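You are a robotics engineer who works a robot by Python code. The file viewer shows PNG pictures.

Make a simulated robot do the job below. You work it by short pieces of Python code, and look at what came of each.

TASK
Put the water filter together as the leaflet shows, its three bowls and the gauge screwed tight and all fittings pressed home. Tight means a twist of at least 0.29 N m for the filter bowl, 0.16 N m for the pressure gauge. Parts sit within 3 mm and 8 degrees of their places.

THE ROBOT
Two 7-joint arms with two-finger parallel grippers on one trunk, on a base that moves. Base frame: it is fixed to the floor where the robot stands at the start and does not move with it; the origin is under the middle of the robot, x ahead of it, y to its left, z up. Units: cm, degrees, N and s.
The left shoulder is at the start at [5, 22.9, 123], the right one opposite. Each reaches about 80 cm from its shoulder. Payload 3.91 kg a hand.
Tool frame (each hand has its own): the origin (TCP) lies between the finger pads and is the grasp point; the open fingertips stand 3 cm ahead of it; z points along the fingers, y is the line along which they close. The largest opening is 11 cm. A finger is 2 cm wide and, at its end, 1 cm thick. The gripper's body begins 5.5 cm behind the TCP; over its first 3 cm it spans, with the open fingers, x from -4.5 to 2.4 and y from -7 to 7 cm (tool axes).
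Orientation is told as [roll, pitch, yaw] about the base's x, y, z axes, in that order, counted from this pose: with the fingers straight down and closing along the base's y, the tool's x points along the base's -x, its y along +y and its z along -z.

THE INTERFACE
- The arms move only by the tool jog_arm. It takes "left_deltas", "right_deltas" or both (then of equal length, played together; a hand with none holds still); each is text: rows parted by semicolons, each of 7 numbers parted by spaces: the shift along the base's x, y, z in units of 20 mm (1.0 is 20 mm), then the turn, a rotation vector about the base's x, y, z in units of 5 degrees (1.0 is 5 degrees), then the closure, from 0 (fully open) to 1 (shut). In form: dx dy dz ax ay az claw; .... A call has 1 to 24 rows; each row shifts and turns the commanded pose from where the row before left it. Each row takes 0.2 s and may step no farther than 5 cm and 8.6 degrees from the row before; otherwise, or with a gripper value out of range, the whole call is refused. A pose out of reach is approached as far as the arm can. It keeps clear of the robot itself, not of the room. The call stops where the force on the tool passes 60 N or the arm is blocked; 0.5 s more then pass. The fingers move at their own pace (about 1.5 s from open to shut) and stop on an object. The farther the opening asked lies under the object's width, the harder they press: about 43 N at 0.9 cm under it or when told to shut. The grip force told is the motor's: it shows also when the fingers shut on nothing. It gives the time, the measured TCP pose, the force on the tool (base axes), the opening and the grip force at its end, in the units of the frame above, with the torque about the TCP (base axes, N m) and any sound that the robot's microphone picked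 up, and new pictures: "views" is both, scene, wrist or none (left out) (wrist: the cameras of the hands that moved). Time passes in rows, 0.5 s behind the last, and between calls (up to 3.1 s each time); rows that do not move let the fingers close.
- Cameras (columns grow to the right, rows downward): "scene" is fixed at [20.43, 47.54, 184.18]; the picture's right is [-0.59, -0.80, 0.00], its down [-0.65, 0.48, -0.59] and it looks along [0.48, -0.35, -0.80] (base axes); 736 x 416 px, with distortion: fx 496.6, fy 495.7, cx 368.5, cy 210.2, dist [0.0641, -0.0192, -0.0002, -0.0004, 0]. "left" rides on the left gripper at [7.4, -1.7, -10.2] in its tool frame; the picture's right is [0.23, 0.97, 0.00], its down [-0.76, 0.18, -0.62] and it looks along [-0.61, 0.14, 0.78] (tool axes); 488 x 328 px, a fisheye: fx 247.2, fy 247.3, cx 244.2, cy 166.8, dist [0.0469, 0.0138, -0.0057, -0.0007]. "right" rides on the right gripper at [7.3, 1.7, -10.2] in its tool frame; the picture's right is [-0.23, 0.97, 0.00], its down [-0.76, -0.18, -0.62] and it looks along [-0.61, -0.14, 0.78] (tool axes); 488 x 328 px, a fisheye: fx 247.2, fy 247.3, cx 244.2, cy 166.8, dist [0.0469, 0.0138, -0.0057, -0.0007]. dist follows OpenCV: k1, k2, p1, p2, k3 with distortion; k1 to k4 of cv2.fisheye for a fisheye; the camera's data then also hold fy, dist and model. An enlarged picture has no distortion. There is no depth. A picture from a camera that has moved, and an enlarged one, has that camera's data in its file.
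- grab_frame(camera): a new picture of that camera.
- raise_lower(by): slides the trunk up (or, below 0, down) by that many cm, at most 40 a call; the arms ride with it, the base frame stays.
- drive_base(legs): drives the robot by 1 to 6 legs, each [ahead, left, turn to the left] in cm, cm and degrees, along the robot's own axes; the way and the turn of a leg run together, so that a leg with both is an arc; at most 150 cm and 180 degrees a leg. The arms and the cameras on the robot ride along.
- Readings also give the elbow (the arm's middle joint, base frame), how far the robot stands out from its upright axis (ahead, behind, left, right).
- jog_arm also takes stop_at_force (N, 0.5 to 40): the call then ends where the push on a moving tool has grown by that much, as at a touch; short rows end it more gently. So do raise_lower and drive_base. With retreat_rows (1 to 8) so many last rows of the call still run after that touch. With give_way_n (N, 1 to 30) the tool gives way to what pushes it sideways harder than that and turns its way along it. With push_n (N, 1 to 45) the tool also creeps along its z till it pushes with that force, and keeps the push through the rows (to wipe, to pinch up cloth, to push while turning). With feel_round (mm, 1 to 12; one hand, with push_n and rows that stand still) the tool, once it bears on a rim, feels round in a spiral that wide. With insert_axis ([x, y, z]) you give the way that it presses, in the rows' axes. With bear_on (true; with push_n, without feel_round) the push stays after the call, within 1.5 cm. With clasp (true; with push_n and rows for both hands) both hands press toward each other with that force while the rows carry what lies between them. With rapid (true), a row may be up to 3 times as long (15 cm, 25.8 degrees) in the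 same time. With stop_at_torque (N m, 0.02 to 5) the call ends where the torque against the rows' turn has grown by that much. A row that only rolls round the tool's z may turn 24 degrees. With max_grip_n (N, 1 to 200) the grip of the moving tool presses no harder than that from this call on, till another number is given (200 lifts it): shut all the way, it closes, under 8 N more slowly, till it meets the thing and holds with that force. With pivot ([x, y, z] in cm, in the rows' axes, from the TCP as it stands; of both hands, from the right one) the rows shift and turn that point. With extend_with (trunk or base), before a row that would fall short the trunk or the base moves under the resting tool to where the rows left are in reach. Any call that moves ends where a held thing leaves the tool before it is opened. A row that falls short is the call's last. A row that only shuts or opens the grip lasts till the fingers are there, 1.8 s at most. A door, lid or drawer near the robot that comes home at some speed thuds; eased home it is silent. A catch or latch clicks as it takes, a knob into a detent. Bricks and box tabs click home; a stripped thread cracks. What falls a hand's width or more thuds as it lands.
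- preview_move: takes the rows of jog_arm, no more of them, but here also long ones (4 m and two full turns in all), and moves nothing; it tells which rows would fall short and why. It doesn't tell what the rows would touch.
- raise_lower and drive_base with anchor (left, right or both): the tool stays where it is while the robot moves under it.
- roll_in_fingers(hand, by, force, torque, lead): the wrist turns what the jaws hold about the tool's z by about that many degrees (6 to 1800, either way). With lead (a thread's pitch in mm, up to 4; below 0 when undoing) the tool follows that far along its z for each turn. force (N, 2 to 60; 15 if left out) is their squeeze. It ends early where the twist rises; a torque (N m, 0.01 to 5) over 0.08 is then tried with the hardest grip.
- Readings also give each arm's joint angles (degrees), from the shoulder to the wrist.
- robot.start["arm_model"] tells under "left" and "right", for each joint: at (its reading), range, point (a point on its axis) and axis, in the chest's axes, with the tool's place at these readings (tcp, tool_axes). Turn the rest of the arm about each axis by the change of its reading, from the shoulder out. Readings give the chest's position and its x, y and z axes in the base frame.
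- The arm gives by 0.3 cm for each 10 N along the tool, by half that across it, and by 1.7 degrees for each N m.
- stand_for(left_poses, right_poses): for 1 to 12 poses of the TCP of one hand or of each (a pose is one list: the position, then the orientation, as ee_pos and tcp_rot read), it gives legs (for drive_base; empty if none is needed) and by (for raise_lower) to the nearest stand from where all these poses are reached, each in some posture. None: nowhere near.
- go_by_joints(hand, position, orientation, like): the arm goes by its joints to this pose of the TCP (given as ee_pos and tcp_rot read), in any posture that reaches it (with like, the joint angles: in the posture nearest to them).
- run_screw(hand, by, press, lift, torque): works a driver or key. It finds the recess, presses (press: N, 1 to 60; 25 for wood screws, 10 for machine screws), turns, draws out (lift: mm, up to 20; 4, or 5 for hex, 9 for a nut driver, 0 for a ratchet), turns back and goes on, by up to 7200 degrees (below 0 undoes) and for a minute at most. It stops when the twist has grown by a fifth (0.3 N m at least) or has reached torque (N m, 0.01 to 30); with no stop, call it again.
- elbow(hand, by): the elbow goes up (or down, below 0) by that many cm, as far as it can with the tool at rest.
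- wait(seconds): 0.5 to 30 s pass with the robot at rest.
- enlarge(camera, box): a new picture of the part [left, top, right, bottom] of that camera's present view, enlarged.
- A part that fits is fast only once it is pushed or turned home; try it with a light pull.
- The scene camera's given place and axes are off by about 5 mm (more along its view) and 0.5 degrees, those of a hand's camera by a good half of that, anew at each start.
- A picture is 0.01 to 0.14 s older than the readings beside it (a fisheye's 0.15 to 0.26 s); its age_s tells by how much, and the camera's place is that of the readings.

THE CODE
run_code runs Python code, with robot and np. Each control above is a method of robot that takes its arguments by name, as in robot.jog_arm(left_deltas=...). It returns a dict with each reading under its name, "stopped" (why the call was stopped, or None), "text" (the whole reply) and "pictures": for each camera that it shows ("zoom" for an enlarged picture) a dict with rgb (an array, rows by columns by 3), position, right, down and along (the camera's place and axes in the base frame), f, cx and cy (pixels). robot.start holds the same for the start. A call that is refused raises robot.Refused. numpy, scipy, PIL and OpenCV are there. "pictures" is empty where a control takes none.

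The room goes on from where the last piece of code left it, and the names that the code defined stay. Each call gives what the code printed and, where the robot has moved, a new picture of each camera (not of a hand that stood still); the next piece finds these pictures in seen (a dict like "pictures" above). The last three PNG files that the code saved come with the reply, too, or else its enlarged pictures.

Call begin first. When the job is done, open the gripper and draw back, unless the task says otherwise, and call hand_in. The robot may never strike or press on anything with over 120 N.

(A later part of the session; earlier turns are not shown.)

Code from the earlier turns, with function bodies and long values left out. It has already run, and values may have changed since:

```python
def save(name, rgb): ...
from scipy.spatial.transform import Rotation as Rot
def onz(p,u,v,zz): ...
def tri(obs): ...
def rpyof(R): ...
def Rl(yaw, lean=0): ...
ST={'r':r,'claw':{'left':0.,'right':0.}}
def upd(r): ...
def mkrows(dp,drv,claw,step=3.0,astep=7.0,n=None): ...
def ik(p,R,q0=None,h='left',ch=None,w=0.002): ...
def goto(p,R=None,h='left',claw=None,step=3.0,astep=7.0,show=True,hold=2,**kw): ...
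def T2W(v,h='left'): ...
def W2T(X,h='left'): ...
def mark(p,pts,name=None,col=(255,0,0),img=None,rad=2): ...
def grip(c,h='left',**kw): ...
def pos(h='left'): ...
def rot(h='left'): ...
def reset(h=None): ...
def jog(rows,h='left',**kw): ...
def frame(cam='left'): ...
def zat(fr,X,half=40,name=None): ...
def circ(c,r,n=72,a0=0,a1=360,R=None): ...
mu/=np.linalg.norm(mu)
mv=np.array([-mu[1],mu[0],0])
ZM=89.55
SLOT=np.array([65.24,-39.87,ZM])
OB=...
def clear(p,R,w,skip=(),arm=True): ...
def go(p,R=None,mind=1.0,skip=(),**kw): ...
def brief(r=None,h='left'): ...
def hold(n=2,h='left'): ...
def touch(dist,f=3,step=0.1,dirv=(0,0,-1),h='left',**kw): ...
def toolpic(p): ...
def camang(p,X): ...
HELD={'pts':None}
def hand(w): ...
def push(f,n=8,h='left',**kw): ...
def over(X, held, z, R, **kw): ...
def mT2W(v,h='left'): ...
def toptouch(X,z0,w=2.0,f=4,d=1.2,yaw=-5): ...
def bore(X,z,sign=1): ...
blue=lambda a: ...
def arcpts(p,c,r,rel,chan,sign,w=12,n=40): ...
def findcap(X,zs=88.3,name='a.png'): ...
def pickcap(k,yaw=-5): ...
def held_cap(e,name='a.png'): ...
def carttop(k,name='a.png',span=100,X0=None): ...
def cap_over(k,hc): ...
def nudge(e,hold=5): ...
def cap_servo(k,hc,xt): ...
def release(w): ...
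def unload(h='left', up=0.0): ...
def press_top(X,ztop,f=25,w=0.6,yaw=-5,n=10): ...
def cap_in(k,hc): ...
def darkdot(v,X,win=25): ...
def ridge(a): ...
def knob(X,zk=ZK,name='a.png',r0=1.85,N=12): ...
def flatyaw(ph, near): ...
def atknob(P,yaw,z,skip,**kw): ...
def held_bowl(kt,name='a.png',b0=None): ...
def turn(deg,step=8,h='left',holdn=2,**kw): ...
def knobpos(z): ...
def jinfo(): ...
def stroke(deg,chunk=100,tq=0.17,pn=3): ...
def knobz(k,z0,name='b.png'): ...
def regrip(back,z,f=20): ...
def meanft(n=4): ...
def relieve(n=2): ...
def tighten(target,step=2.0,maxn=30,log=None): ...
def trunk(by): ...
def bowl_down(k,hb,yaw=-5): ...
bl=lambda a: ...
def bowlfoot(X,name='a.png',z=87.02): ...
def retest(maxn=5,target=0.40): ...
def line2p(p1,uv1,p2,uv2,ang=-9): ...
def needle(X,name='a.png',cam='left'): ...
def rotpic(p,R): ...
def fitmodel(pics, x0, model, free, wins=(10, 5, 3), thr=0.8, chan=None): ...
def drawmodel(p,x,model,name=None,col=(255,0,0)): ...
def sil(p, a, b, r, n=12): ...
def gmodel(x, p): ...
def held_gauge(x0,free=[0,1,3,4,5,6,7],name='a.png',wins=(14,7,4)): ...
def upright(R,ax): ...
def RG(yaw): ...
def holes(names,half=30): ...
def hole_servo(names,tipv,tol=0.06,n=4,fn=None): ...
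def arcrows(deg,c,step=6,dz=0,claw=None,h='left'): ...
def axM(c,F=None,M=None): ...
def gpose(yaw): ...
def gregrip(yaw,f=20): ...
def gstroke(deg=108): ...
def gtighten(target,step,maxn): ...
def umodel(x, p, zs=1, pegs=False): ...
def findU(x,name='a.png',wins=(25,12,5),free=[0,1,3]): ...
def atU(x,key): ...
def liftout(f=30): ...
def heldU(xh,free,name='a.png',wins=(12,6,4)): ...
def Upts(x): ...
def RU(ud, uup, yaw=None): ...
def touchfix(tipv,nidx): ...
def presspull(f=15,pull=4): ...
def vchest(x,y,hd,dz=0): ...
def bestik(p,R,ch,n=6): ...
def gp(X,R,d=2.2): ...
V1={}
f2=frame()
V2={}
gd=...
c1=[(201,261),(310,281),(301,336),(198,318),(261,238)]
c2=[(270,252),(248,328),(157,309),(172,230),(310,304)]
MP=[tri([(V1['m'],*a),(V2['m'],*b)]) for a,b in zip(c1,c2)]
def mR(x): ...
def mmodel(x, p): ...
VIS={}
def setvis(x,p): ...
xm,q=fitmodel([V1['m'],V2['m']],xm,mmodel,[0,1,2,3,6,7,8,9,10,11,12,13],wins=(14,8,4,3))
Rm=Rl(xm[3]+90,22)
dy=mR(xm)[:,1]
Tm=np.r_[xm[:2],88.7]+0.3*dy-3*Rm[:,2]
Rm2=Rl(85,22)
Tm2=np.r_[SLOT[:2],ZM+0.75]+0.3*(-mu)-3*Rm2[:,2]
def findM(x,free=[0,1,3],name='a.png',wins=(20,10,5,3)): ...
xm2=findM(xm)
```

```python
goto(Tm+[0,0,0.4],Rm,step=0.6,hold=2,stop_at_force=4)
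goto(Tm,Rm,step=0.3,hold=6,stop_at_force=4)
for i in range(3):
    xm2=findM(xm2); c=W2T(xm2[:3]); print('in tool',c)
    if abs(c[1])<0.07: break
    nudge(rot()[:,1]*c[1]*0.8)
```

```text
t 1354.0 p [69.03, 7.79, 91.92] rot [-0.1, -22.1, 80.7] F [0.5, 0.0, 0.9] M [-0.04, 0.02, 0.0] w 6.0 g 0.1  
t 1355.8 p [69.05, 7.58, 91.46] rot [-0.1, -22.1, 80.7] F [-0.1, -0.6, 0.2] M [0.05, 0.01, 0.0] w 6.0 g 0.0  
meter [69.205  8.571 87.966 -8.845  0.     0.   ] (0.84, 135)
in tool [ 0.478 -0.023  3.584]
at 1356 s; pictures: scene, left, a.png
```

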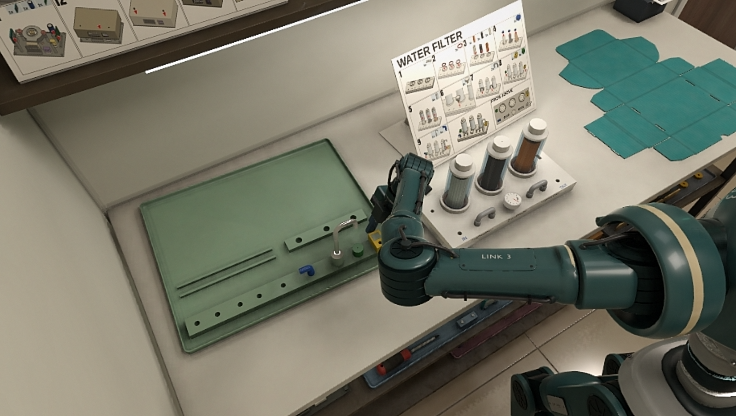

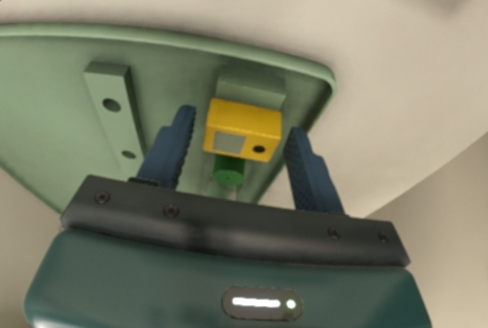

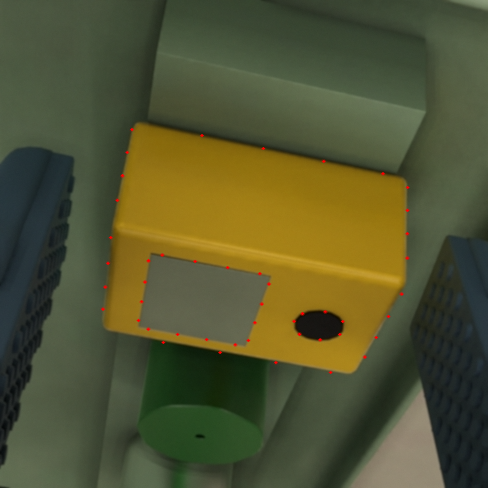

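```python
Rp=rot(); xh=xm2.copy(); xh[:3]-=pos(); OB.pop('yellow'); liftout()
def heldM(xh,free,name='a.png',wins=(12,6,3)):
    v=zat(frame(),T2W(Rp.T@(xh[:3]+[0,0,0.6])),62); tv=rotpic(toolpic(v),Rp.T); setvis(xh,tv)
    x,q=fitmodel([tv],xh,mmodel,free,wins=wins); print('meter in hand',x[:6],q); drawmodel(tv,x,mmodel,name); return x
xh0=xh.copy(); print(xh0[:6])
xh1=heldM(xh0,[0,1,3]); xh2=heldM(xh1,[0,1,2,3,4,5])
fs=frame('scene'); v=zat(fs,np.array([69.2,8.5,90.5]),30); save('b.png',v['rgb'])
```

```text
t 1357.3 p [69.09, 7.56, 91.45] rot [-0.1, -22.0, 80.7] F [0.0, 0.4, 0.6] M [0.03, 0.0, 0.01] w 4.3 g 25.2  
t 1357.8 p [69.09, 7.56, 91.45] rot [-0.1, -22.0, 80.7] F [-0.6, -0.5, 0.5] M [0.0, -0.01, -0.03] w 4.3 g 25.4  
t 1359.9 p [68.85, 7.52, 93.26] rot [-0.1, -22.0, 80.7] F [0.4, -0.3, -0.1] M [0.03, -0.03, 0.0] w 4.3 g 24.9  
t 1361.4 p [68.92, 7.53, 96.33] rot [-0.1, -22.1, 80.7] F [0.1, 0.5, -0.3] M [0.03, 0.0, 0.04] w 4.3 g 25.3  
[ 0.166  0.885 -3.502 -8.845  0.     0.   ]
meter in hand [ 0.116  0.913 -3.502 -9.056  0.     0.   ] (0.85, 130)
meter in hand [ 0.116  0.958 -3.539 -9.002 -0.203 -0.052] (0.89, 136)
at 1361 s; pictures: scene, left, a.png, b.png
```

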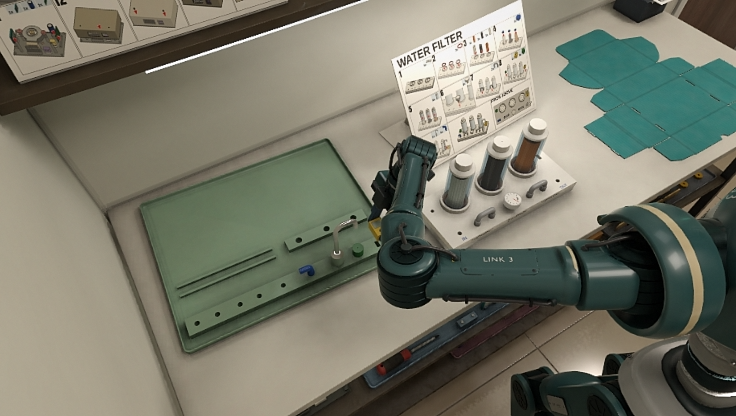

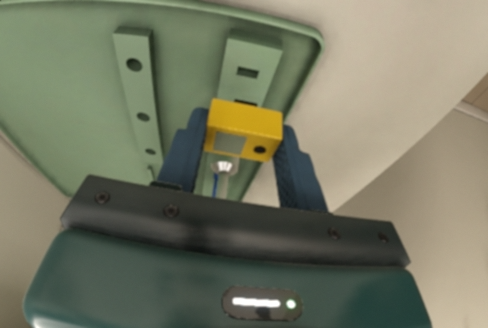

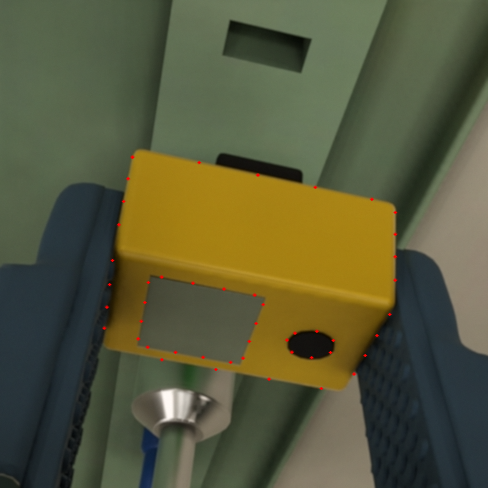

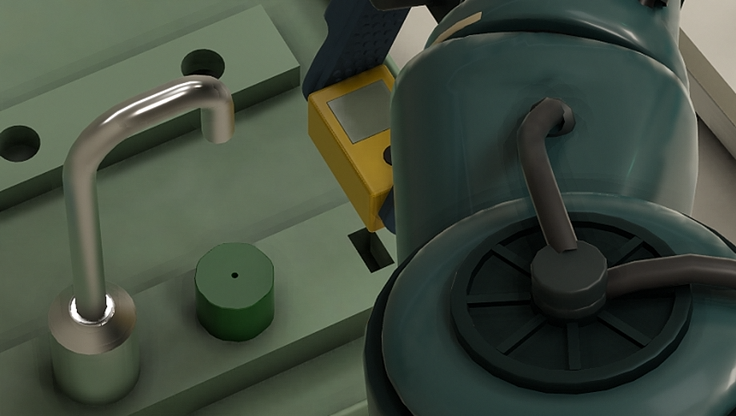

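```python
v=zat(frame(),T2W(Rp.T@(xh[:3]+[0,0,-1.0])),62); save('a.png',v['rgb'])
def rmodel(x,p):
    R=Rot.from_euler('z',x[3],degrees=True).as_matrix(); D=np.array([[-x[4],-x[5],0],[x[4],-x[5],0],[x[4],x[5],0],[-x[4],x[5],0]])/2
    return [x[:3]+np.linspace(D[i]*0.88+D[(i+1)%4]*0.12,D[i]*0.12+D[(i+1)%4]*0.88,12)@R.T for i in range(4)]
xs=np.array([69.2,8.55,87.97,-9,1.6,0.85]); xs,q=fitmodel([v],xs,rmodel,[0,1],wins=(12,8)); xs,q=fitmodel([v],xs,rmodel,[0,1,3,4,5],wins=(5,3)); print(xs,q)
xh=(xh1+xh2)/2
tv=rotpic(toolpic(v),Rp.T)
def pegm(x,p):
    R=mR(xh); f=lambda a,b:xh[:3]+np.linspace(a,b,8)@R.T
    return [f([x[0]-x[1]*0.8,-0.35,-x[2]],[x[0]+x[1]*0.8,-0.35,-x[2]]),f([x[0]-x[1],-0.37,-x[2]+0.06],[x[0]-x[1],-0.37,-x[2]+0.25]),f([x[0]+x[1],-0.37,-x[2]+0.06],[x[0]+x[1],-0.37,-x[2]+0.25])]
xp,q=fitmodel([tv],np.array([0,0.75,1.2]),pegm,[0,1,2],wins=(10,6,3)); print(xp,q)
im=mark(v,np.vstack(rmodel(xs,v))[::3],rad=1); mark(tv,np.vstack(pegm(xp,tv))[::2],'a.png',img=im,rad=1);
```

```text
[69.208  8.499 87.97  -8.976  1.652  0.85 ] (1.0, 53)
[0.007 0.792 1.006] (1.0, 16)
at 1361 s; pictures: a.png
```

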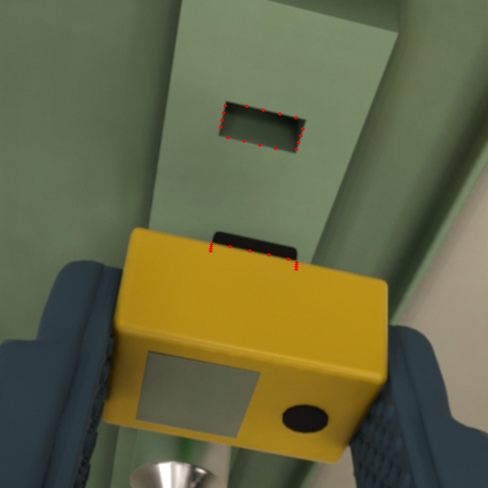

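```python
mR_=Rp.T@mR(xh); mc=Rp.T@xh[:3]; mtip=mc-1.45*mR_[:,2]
B=np.c_[mv,-mu,[0,0,1.]]; Rput=B@mR_.T; print(rpyof(Rput),mtip)
HELD['pts']=np.array([mc+mR_@[a*2.2,b*1.4,c] for a in(-1,0,1) for b in(-1,1) for c in(0,2.15)]+[mtip])
path=[((66,7,103),Rl(81,22)),((54,0,104),Rl(75,15)),((53,-22,103),Rl(70,10)),((54,-42,101),Rl(75,15)),((64.8,-42,100),Rput)]
q=None
for p,R in path:
    q,e,pts=ik(p,R,q0=q); print(p,q.round(0),round(e,2),clear(np.array(p,float),R,4.3))
```

```text
[  0.012 -22.118  84.884] [0.992 0.034 4.961]
(66, 7, 103) [  70.   83.  -73.  110.   70. -103.  131.] 0.0 [('held-tap3', 3.7), ('fing-tap3', 4.1), ('cam-c0', 4.8)]
(54, 0, 104) [  70.   88.  -72.  137.   80. -102.  148.] 0.0 [('body-c0', 9.7), ('cam-c0', 10.9), ('fing-c0', 11.4)]
(53, -22, 103) [  70.   42.  -70.  121.   78. -112.  169.] 0.57 [('body-c1', 6.3), ('fing-c1', 6.3), ('held-gaugeM', 6.5), ('ik', np.float64(0.57))]
(54, -42, 101) [  76.    2.  -78.   74.   70. -112.  169.] 0.14 [('motor-c2', 7.4), ('fing-c2', 7.6), ('held-c2', 7.8), ('ik', np.float64(0.14))]
(64.8, -42, 100) [  81.  -10.  -82.   32.   67. -107.  150.] 0.0 [('held-c2', 2.9), ('fing-c2', 3.4), ('motor-c2', 3.9)]
at 1361 s; pictures: none, as the robot has not moved
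```

```python
path=[((66,7,103),Rl(81,22)),((57,2,103),Rl(55,10)),((53,-5,102),Rl(40,5)),((52,-22,102),Rl(35,3)),((53,-43,101),Rl(45,5)),((60,-44,100),Rl(70,15)),((64.8,-42.3,99),Rput)]
q=None
for p,R in path:
    q,e,pts=ik(p,R,q0=q); print(p,q.round(0),round(e,2),clear(np.array(p,float),R,4.3))
for p,R in path[:-1]:
    go(np.array(p,float),R,mind=2.0)
jinfo()
```

```text
(66, 7, 103) [  70.   83.  -73.  110.   70. -103.  131.] 0.0 [('held-tap3', 3.7), ('fing-tap3', 4.1), ('cam-c0', 4.8)]
(57, 2, 103) [ 70.  94. -74. 132.  80. -91. 118.] 0.0 [('body-c0', 9.5), ('fing-c0', 11.0), ('cam-c0', 11.7)]
(53, -5, 102) [ 69.  85. -74. 138.  81. -90. 118.] 0.0 [('fing-Ub', 7.9), ('body-c0', 8.0), ('held-Ub', 8.3)]
(52, -22, 102) [ 75.  47. -78. 126.  80. -99. 137.] 0.0 [('held-gaugeM', 6.0), ('motor-c1', 6.8), ('fing-gaugeM', 6.9)]
(53, -43, 101) [ 79.   7. -82.  83.  75. -99. 144.] 0.0 [('motor-c2', 8.5), ('held-Ua', 9.3), ('fing-Ua', 9.6)]
(60, -44, 100) [  81.   -2.  -85.   56.   73. -103.  153.] 0.0 [('motor-c2', 5.9), ('held-c2', 6.3), ('fing-c2', 6.7)]
(64.8, -42.3, 99) [  82.  -11.  -87.   29.   71. -105.  150.] 0.0 [('held-c2', 3.2), ('motor-c2', 3.7), ('fing-c2', 3.7)]
t 1362.6 p [66.02, 6.85, 103.08] rot [-0.1, -22.2, 81.1] F [-0.1, 0.6, -0.5] M [0.03, 0.03, 0.0] w 4.3 g 25.4  
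t 1364.1 p [56.94, 2.08, 102.94] rot [-0.1, -10.0, 55.2] F [0.6, 0.7, -0.5] M [-0.03, 0.01, -0.03] w 4.3 g 25.1  
t 1365.2 p [53.0, -5.29, 101.84] rot [0.2, -4.7, 39.7] F [0.5, 0.0, -0.7] M [-0.02, 0.0, 0.0] w 4.3 g 25.6  
t 1366.9 p [52.01, -21.73, 102.02] rot [-0.3, -3.1, 35.0] F [0.4, 0.4, 0.0] M [-0.01, -0.01, -0.03] w 4.3 g 24.8  
t 1369.0 p [52.79, -42.9, 100.97] rot [0.3, -4.9, 44.9] F [-0.4, 0.9, -0.4] M [0.0, 0.01, 0.0] w 4.3 g 25.4  
t 1370.4 p [60.02, -44.04, 99.96] rot [0.0, -15.0, 69.9] F [-0.6, 0.5, -0.5] M [-0.01, -0.04, -0.02] w 4.3 g 25.1  
[80.2, -2.2, -83.0, 56.7, 70.9, -104.1, 152.6] ["left joints allow a turn about the tool's z of: [320.0, -20.0]"]
at 1370 s; pictures: scene, left
```

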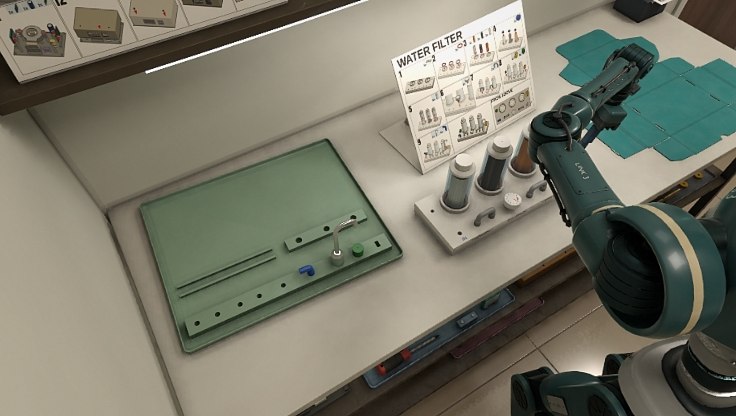

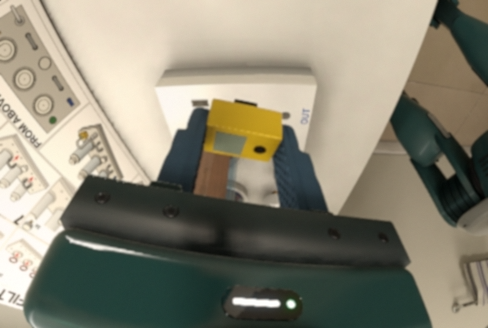

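```python
go(np.array([64.8,-42.3,99]),Rput,mind=2)
p_=np.r_[SLOT[:2],ZM+2.2]-Rput@mtip; print(p_)
go(p_,Rput,mind=1.2,hold=6,step=1); jinfo()
def findS(name='a.png',wins=(14,8)):
    v=zat(frame(),np.r_[SLOT[:2],ZM+0.8],45); x=np.array([SLOT[0],SLOT[1],ZM+0.03,-5,1.65,0.85])
    x,q=fitmodel([v],x,rmodel,[0,1],wins=wins); x,q=fitmodel([v],x,rmodel,[0,1,3],wins=(5,3)); print('slot',x,q)
    im=mark(v,np.vstack(rmodel(x,v))[::3],rad=1)
    P=[T2W(mc+mR_@[a*0.75,-0.35,-1.45]) for a in(-1,1)]; mark(v,np.array(P),name,img=im,col=(0,255,0)); return x,q
xs,q=findS(); print(xs[:3]-T2W(mtip),rpyof(rot()))
```

```text
t 1371.5 p [64.99, -42.3, 98.91] rot [0.2, -22.0, 84.6] F [0.2, 0.8, -0.3] M [0.03, 0.02, -0.02] w 4.3 g 24.8  
[ 65.19  -40.818  96.719]
t 1373.4 p [64.97, -40.75, 96.73] rot [0.3, -22.0, 84.7] F [0.6, 0.0, 0.2] M [-0.02, 0.0, 0.01] w 4.3 g 25.5  
[78.8, -6.7, -84.5, 35.6, 68.0, -104.4, 151.7] ["left joints allow a turn about the tool's z of: [320.0, -20.0]"]
slot [ 65.253 -39.991  89.58   -5.041   1.65    0.85 ] (1.0, 51)
[ 0.069 -0.141 -2.191] [  0.084 -22.089  84.838]
at 1373 s; pictures: scene, left, a.png
```

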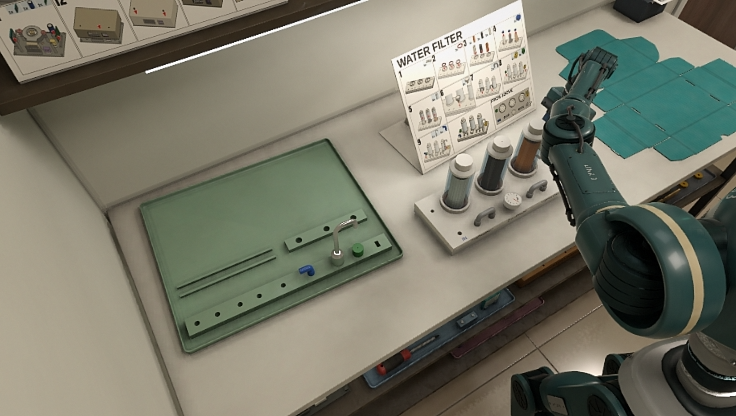

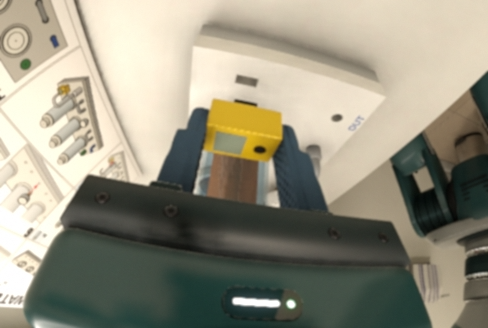

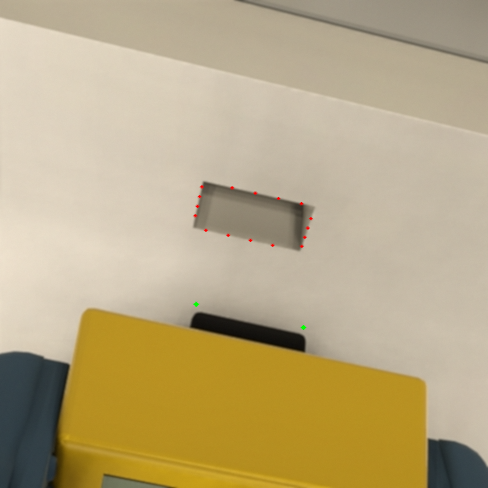

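```python
mtip=mc-1.3*mR_[:,2]
Sx=np.r_[xs[0],xs[1]+0.05,ZM]
over(Sx,mtip,ZM+0.7,Rput,hold=6,step=0.5,stop_at_force=4)
for i in range(4):
    xs,q=findS(); Sx=xs[:3]+0.05*(-mu); e=Sx-T2W(mtip); print('err',e)
    if np.linalg.norm(e[:2])<0.06: break
    nudge([e[0]*0.75,e[1]*0.75,0])
heldM(xh,[0,1,3],name='b.png'); print(xh[:6])
```

```text
t 1375.6 p [65.19, -40.89, 95.06] rot [0.0, -22.2, 84.8] F [0.0, -0.5, -0.6] M [-0.02, 0.01, 0.03] w 4.3 g 25.5  
slot [ 65.129 -39.957  89.58   -5.648   1.65    0.85 ] (0.92, 50)
err [-0.119  0.042 -0.653]
slot [ 65.179 -39.986  89.58   -5.984   1.65    0.85 ] (0.86, 44)
err [ 0.013 -0.041 -0.663]
meter in hand [ 0.113  0.937 -3.521 -9.017 -0.101 -0.026] (0.84, 132)
[ 0.116  0.936 -3.521 -9.029 -0.101 -0.026]
at 1377 s; pictures: scene, left, a.png, b.png
```

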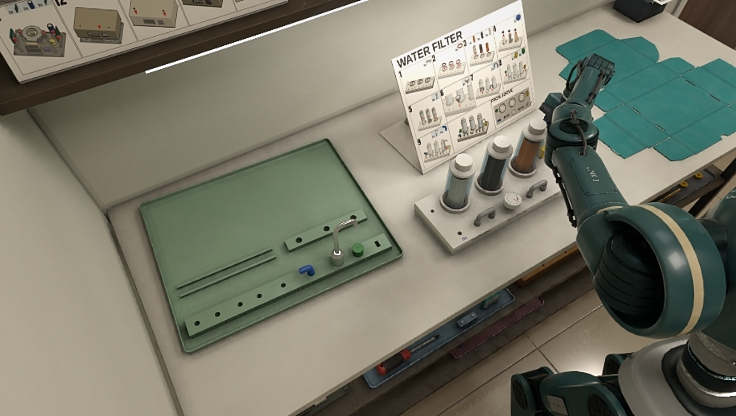

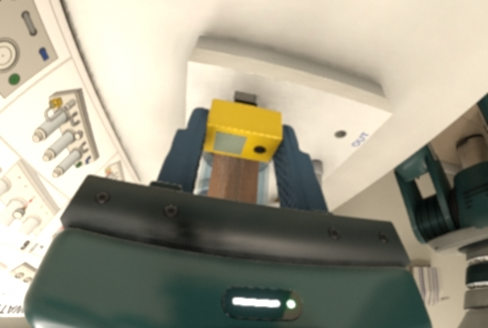

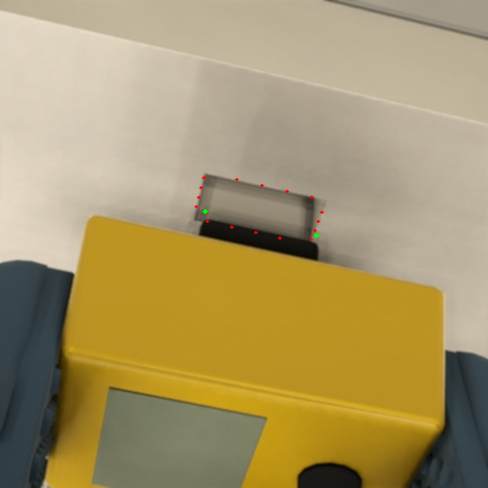

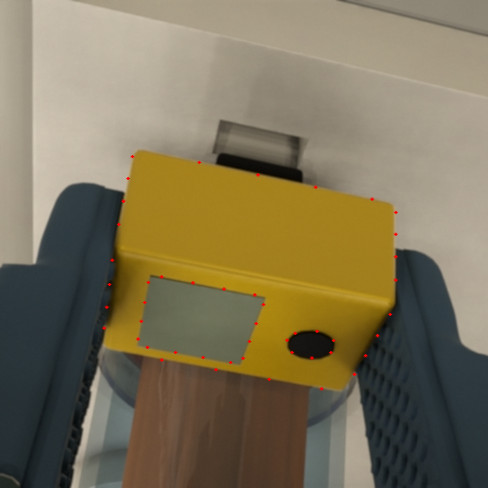

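```python
r=touch(2.3,f=5,step=0.1,max_grip_n=43); print(mT2W(mc)-[0,0,ZM]); v=zat(frame(),np.r_[SLOT[:2],ZM+0.8],60); save('a.png',v['rgb'])
```

```text
t 1382.1 p [65.18, -40.79, 93.15] rot [0.0, -22.1, 84.8] F [-0.5, 2.2, 2.3] M [0.03, -0.07, 0.0] w 4.27 g 41.6 STOP: stopped in row 23 (left hand): the force on the tool changed by as much as was asked; the commanded pose now lies on the row's line, as far along as t ['heard: snap']
[ 65.232 -39.843   0.081]
at 1382 s; pictures: scene, left, a.png
```

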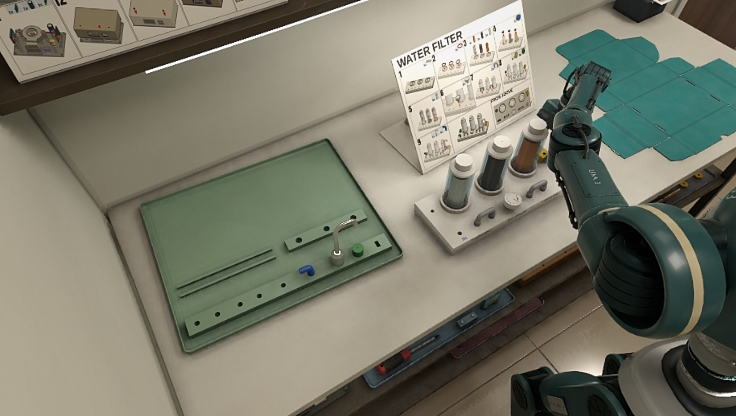

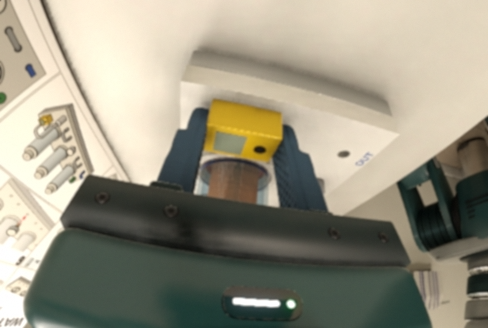

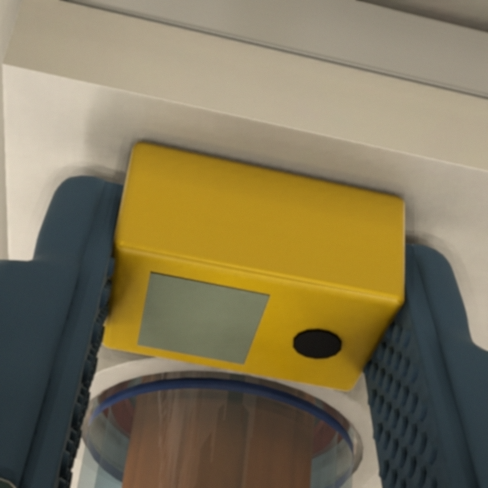

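```python
ok=presspull()
if ok:
    unload(); release(6.0)
    goto(pos()-4.5*rot()[:,2],None,step=1,hold=5,stop_at_force=5)
    OB['meterM']=(65.24,-39.87,2.6,91.8)
    xM=findM(np.r_[65.24,-39.87,ZM+0.03,-5,0,0,xm[6:]],free=[0,1,3])
    # the OUT hole from this side
    holes(['OUT'])
```

```text
t 1383.9 p [65.18, -40.8, 93.14] rot [-0.1, -22.4, 85.0] F [0.8, 3.0, 12.8] M [0.11, 0.01, -0.03] w 4.27 g 42.8  
  (off the aim by [ 0.     0.    -0.692] )
t 1388.0 p [65.15, -40.84, 93.2] rot [0.0, -22.5, 84.8] F [0.7, 2.3, 0.7] M [0.07, -0.05, 0.02] w 4.27 g 41.9 STOP: stopped in row 5 (left hand): the force on the tool changed by as much as was asked; the commanded pose now lies on the row's line, as far along as th ['heard: pop']
z 93.15 93.14 93.2 held
t 1388.8 p [64.91, -40.93, 93.13] rot [0.0, -22.5, 84.8] F [-0.9, -0.9, -0.4] M [0.0, 0.04, 0.0] w 5.97 g 0.1  
t 1392.0 p [64.96, -42.58, 97.29] rot [0.0, -22.5, 84.8] F [-1.2, 0.5, -1.4] M [0.0, -0.03, 0.01] w 5.97 g 0.1  
meter [ 65.128 -39.953  89.58   -5.463   0.      0.   ] (0.73, 135)
OUT [ 0.002 -0.134] (1.0, 40);
at 1392 s; pictures: scene, left, a.png
```

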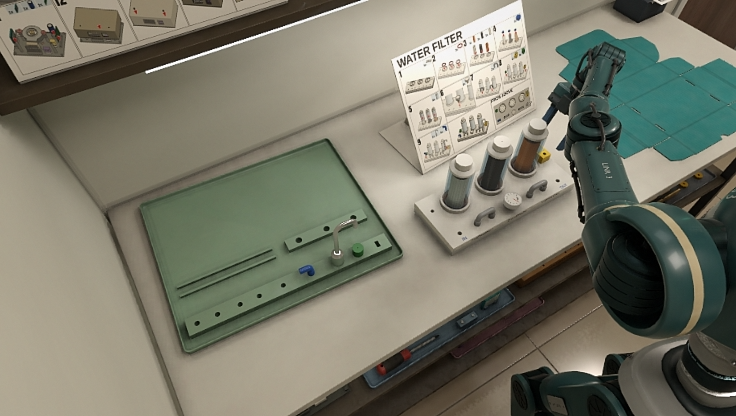

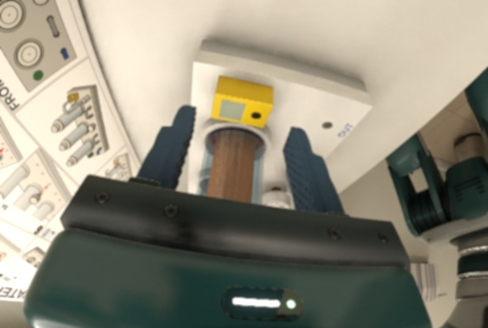

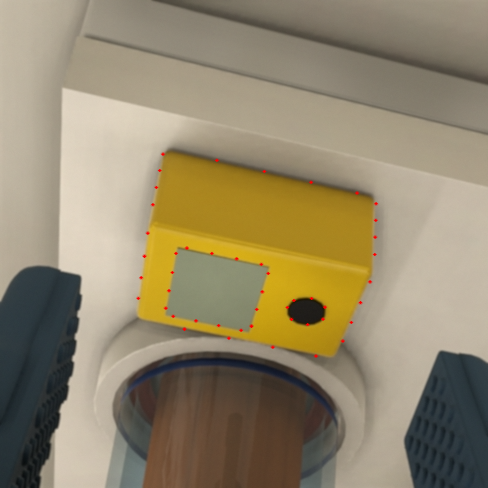

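```python
p_=np.r_[xM[:2]+[0.03,0.08],ZM+0.05]-Rput@mc
goto(p_+[0,0,0.4],Rput,step=0.7,hold=2,stop_at_force=4)
goto(p_,Rput,step=0.3,hold=6,stop_at_force=4)
for i in range(3):
    xM=findM(xM); c=W2T(xM[:3]); print('in tool',c,mc)
    if abs(c[1])<0.06: break
    nudge(rot()[:,1]*c[1]*0.8)
r=grip(1.0,max_grip_n=43); r=hold(2); brief()
r=touch(0.6,f=7,step=0.05); print(r['text'][-400:])
```

```text
t 1394.4 p [64.96, -40.8, 93.5] rot [0.1, -21.7, 85.2] F [-0.7, 0.1, 0.9] M [0.01, -0.01, 0.01] w 5.97 g 0.1  
t 1396.2 p [65.0, -40.79, 93.08] rot [0.2, -21.6, 85.2] F [0.0, 0.3, -0.1] M [-0.01, 0.0, -0.01] w 5.97 g 0.0  
meter [ 65.214 -39.999  89.58   -5.62    0.      0.   ] (0.68, 131)
in tool [ 0.568 -0.053  3.592] [0.446 0.034 3.617]
t 1397.2 p [65.21, -40.78, 93.11] rot [0.2, -21.7, 85.1] F [2.8, -1.4, 0.3] M [-0.16, 0.07, -0.02] w 4.27 g 42.6  ['heard: snap']
t 1397.7 p [65.21, -40.78, 93.11] rot [0.2, -21.7, 85.1] F [3.5, -1.8, -0.6] M [-0.16, 0.11, 0.0] w 4.27 g 42.6  
t 1399.4 p [65.22, -40.78, 93.11] rot [0.3, -21.8, 85.1] F [0.6, 0.7, 0.7] M [-0.05, 0.0, -0.03] w 4.27 g 43.2 STOP: stopped in row 6 (left hand): the force on the tool changed by as much as was asked; the commanded pose now lies on the row's line, as far along as th 
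, up): [-45.3, 5.0]
robot x, y, heading: [12.8, -22.08, -25.2]
stands out: [63.8, 29.5, 29.5, 58.4]
chest position: [12.37, -21.62, 123.29]
chest axes: [[0.9038, -0.4279, 0.0001], [0.4279, 0.9038, 0.0], [-0.0001, 0.0, 1.0]]
stops so far: 1
stopped in row 6 (left hand): the force on the tool changed by as much as was asked; the commanded pose now lies on the row's line, as far along as the tool got
at 1399 s; pictures: scene, left, a.png
```

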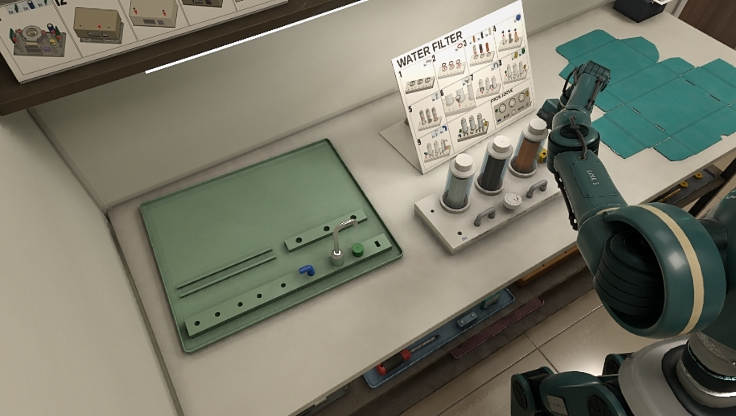

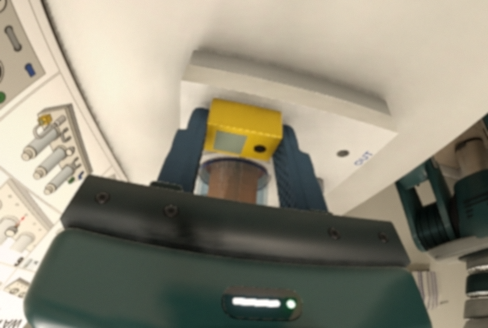

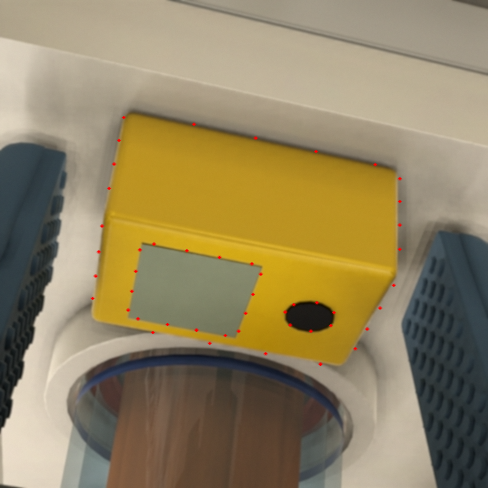

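```python
_upd0=upd; SND=[]
def upd(r):
    for l in r['text'].split('\n'):
        if 'heard' in l: SND.append((r['t'],l)); print('   SOUND',r['t'],l)
    return _upd0(r)
r=push(11,n=8,insert_axis=[0,0,-1])
r=hold(2); brief()
```

```text
t 1401.1 p [65.22, -40.78, 93.11] rot [0.3, -21.8, 85.1] F [-1.5, 2.4, 10.0] M [0.14, 0.06, 0.01] w 4.27 g 42.8  
t 1401.6 p [65.22, -40.78, 93.11] rot [0.3, -21.8, 85.1] F [-1.9, 2.6, 10.2] M [0.12, 0.02, 0.05] w 4.27 g 43.4
at 1402 s; pictures: scene
```

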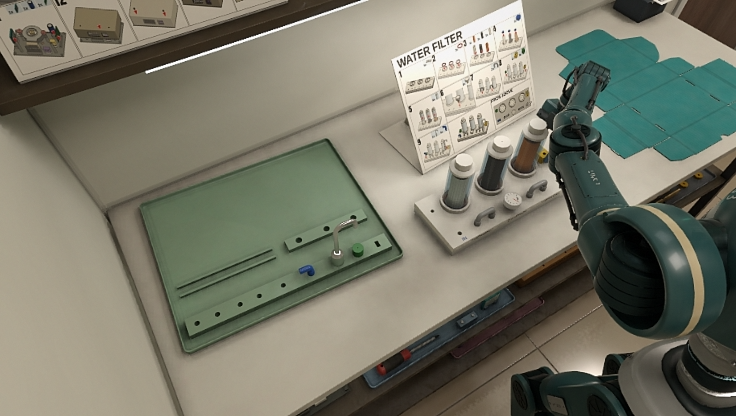

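```python
def ease(f=3.5):
    for i in range(6):
        F=ST['r']['left_ft_force'][2]
        if F<f+1.2: break
        jog(mkrows([0,0,max(0.05,(F-f)*0.035)],[0,0,0],ST['claw']['left'],step=0.3)+[[0]*6+[ST['claw']['left']]]*3)
    brief()
ease(); release(6.0); reset()
goto(pos()-4.5*rot()[:,2],None,step=1,hold=5,stop_at_force=5)
xM=findM(xM,free=[0,1,3]); print(SND)
```

```text
t 1404.3 p [65.22, -40.78, 93.11] rot [0.3, -21.8, 85.1] F [0.0, 1.0, 3.9] M [-0.05, 0.05, 0.03] w 4.27 g 42.5  
t 1405.5 p [65.21, -40.78, 93.11] rot [0.3, -21.8, 85.1] F [-0.3, -0.4, -0.6] M [-0.01, -0.01, 0.05] w 5.98 g 0.2  
t 1408.8 p [65.07, -42.38, 97.32] rot [0.3, -21.8, 85.1] F [-0.2, 0.3, -0.2] M [0.01, -0.01, 0.0] w 5.98 g 0.0  
meter [ 65.229 -39.844  89.58   -5.198   0.      0.   ] (0.9, 135)
[]
at 1409 s; pictures: scene, left, a.png
```

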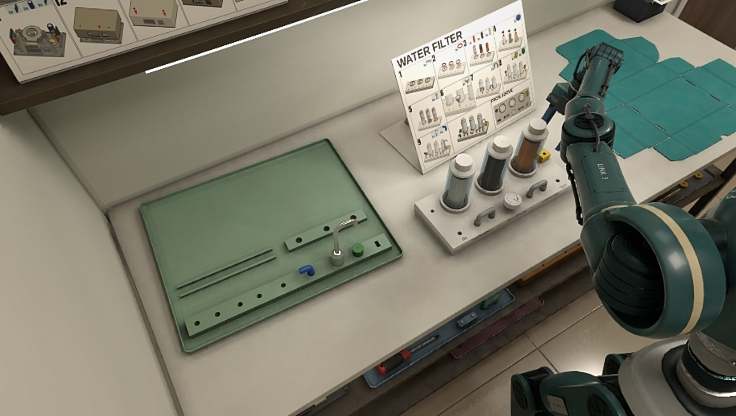

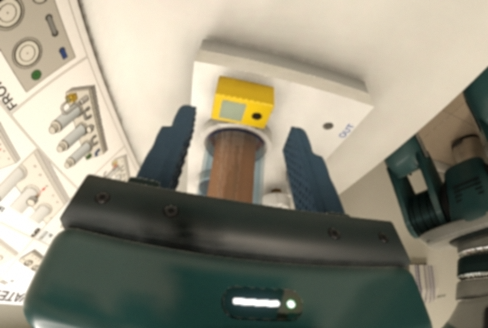

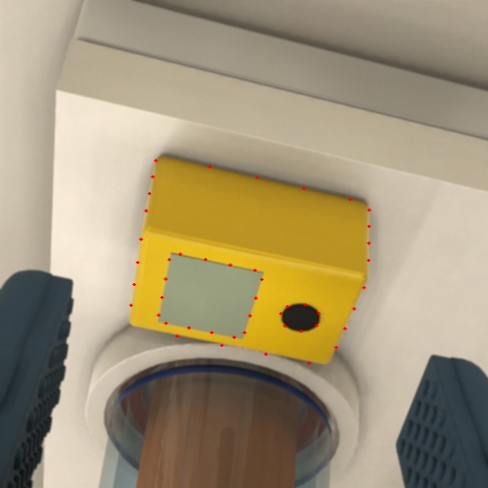

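```python
for p,R in [((60,-44,100),Rl(70,15)),((53,-43,101),Rl(45,5)),((52,-22,102),Rl(35,3)),((53,-5,103),Rl(20,8)),((57,10,103),Rl(0,15))]:
    go(np.array(p,float),R,mind=2.0,show=False)
go(np.array([60,16,103.]),Rl(-9,15),claw=0,hold=6); jinfo()
f3=frame(); T1=zat(f3,np.array([70.4,16.3,93.8]),75); save('a.png',T1['rgb'])
fs=frame('scene'); T0=zat(fs,np.array([70.4,16.3,93.8]),30); save('b.png',T0['rgb'])
```

```text
t 1418.9 p [59.85, 15.84, 103.12] rot [0.1, -14.8, -9.3] F [-0.5, -0.5, 0.8] M [0.0, -0.04, 0.0] w 10.96 g 0.1  
[65.3, 118.8, -78.2, 118.7, 90.6, -61.5, 18.4] ["left joints allow a turn about the tool's z of: [190.0, -150.0]"]
at 1419 s; pictures: scene, left, a.png, b.png
```

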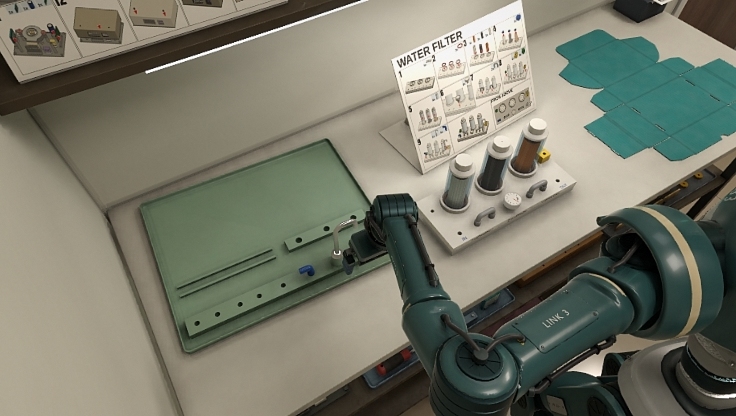

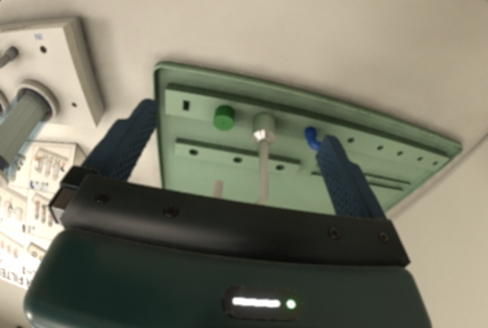

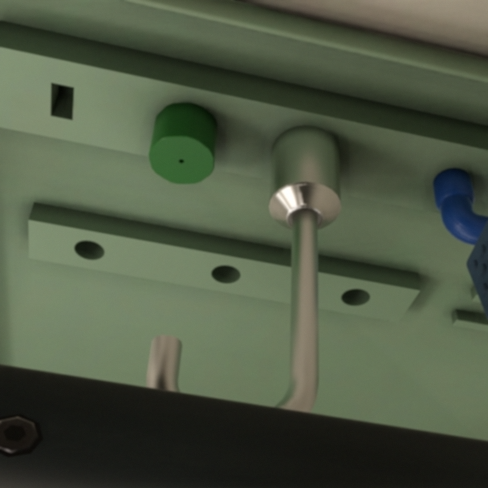

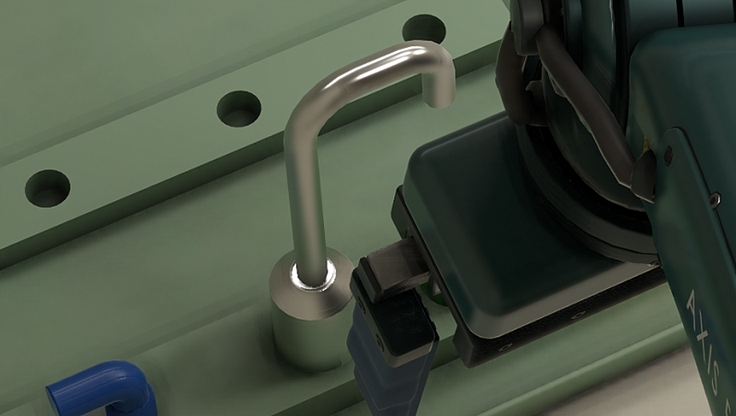

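```python
go(np.array([65.5,15.5,105.]),Rl(-9,15),hold=6)
f4=frame(); T2=zat(f4,np.array([70.4,16.3,95]),85)
def tR(x): return Rot.from_euler('z',x[3],degrees=True).as_matrix()@Rot.from_euler('xy',x[4:6],degrees=True).as_matrix()
def tmodel(x,p,peg=False):
    # x: foot centre, yaw (spout along local -y), tilts, 6 base r, 7 base h, 8 tube r, 9 top axis height, 10 reach, 11 spout end height, 12 peg length, 13 peg r
    R=tR(x); W=lambda *a:x[:3]+R@np.array(a,float); a=camang(p,x[:3])-x[3]
    L=[circ(W(0,0,0.04),x[6]-0.02,16,a-60,a+60,R=R),circ(W(0,0,x[7]),x[6]-0.02,16,a-65,a+65,R=R)]+sil(p,W(0,0,0.3),W(0,0,x[7]-0.2),x[6],8)
    L+=sil(p,W(0,0,x[7]+2.2),W(0,0,x[9]-2.2),x[8],14)+sil(p,W(0,-2.0,x[9]),W(0,-x[10]+2.0,x[9]),x[8],6)+sil(p,W(0,-x[10],x[11]+0.1),W(0,-x[10],x[11]+0.7),x[8],6)
    a2=camang(p,W(0,-x[10],0))-x[3]; L.append(circ(W(0,-x[10],x[11]),x[8]-0.02,8,a2-50,a2+50,R=R))
    if peg: L+=sil(p,W(0,0,-x[12]+0.35),W(0,0,-x[12]+0.08),x[13],5)+[circ(W(0,0,-x[12]),x[13]-0.03,10,a-50,a+50,R=R)]
    return L
print(tri([(T1,166,340),(T0,438,102)]), tri([(T1,303,217),(T0,312,272)]))
xt=np.array([70.72,18.3,87.98,-9,0,0,1.3,3.0,0.47,11.0,5,9.0,1.25,0.46])
drawmodel(T2,xt,tmodel,'a.png'); drawmodel(T1,xt,tmodel,'b.png'); drawmodel(T0,xt,tmodel,'c.png');
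```

```text
t 1420.6 p [65.32, 15.36, 105.0] rot [0.1, -14.8, -9.3] F [-0.1, 0.1, -0.1] M [-0.03, -0.01, -0.01] w 10.96 g 0.0  
(array([70.077, 13.88 , 98.164]), [0.018744464286664132, 0.01874446428665668]) (array([70.885, 18.338, 91.587]), [0.08985884797823979, 0.08985884797824342])
at 1421 s; pictures: scene, left, a.png, b.png, c.png
```

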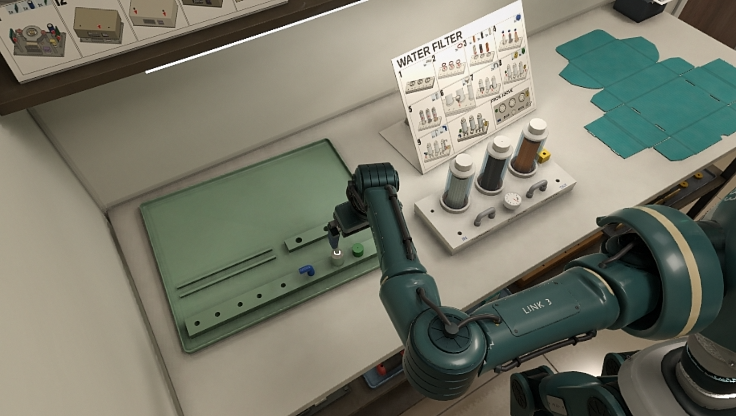

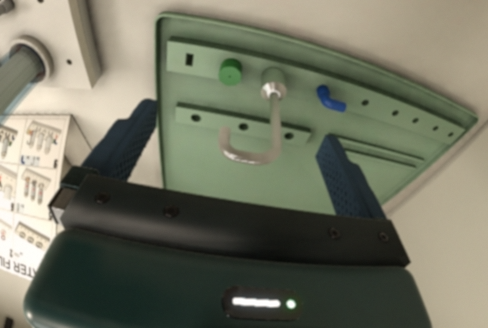

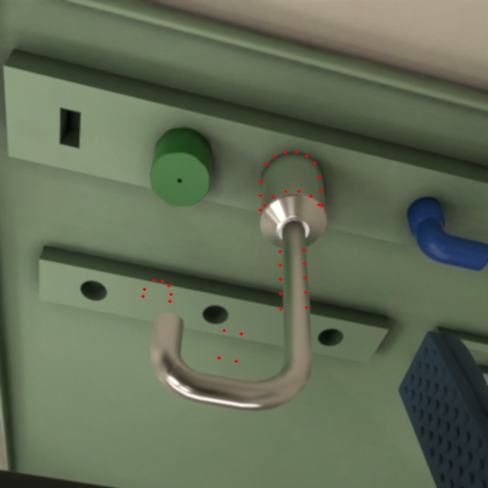

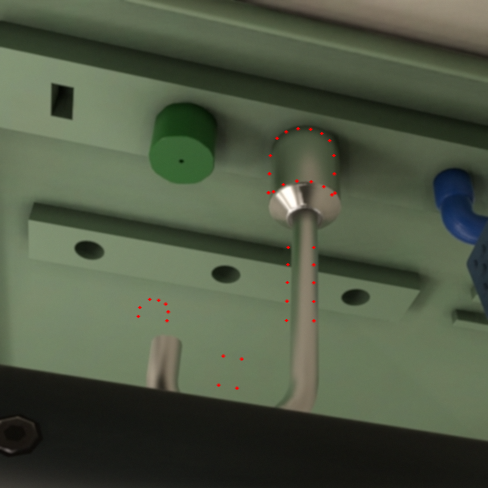

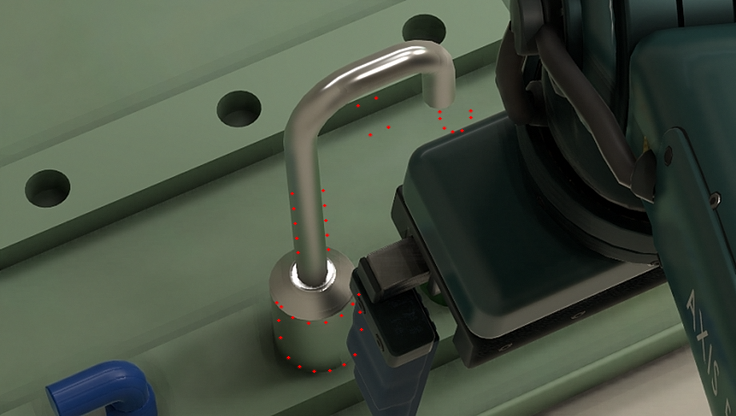

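```python
xt=np.array([70.78,18.35,87.98,-9,0,0,1.35,3.0,0.45,12.4,4.5,10.2,1.25,0.46])
xt,q=fitmodel([T1,T2,T0],xt,tmodel,[0,1,9,10,11],wins=(12,8)); print(xt,q)
xt,q=fitmodel([T1,T2,T0],xt,tmodel,[0,1,2,3,6,7,8,9,10,11],wins=(6,4,3)); print(xt,q)
drawmodel(T2,xt,tmodel,'a.png'); drawmodel(T0,xt,tmodel,'c.png');
```

```text
[70.822 18.379 87.98  -9.     0.     0.     1.35   3.     0.45  12.505  4.523 10.317  1.25   0.46 ] (0.4, 305)
[70.886 18.381 87.672 -8.185  0.     0.     1.321  3.352  0.417 12.701  4.601 10.468  1.25   0.46 ] (0.82, 281)
at 1421 s; pictures: a.png, c.png
```

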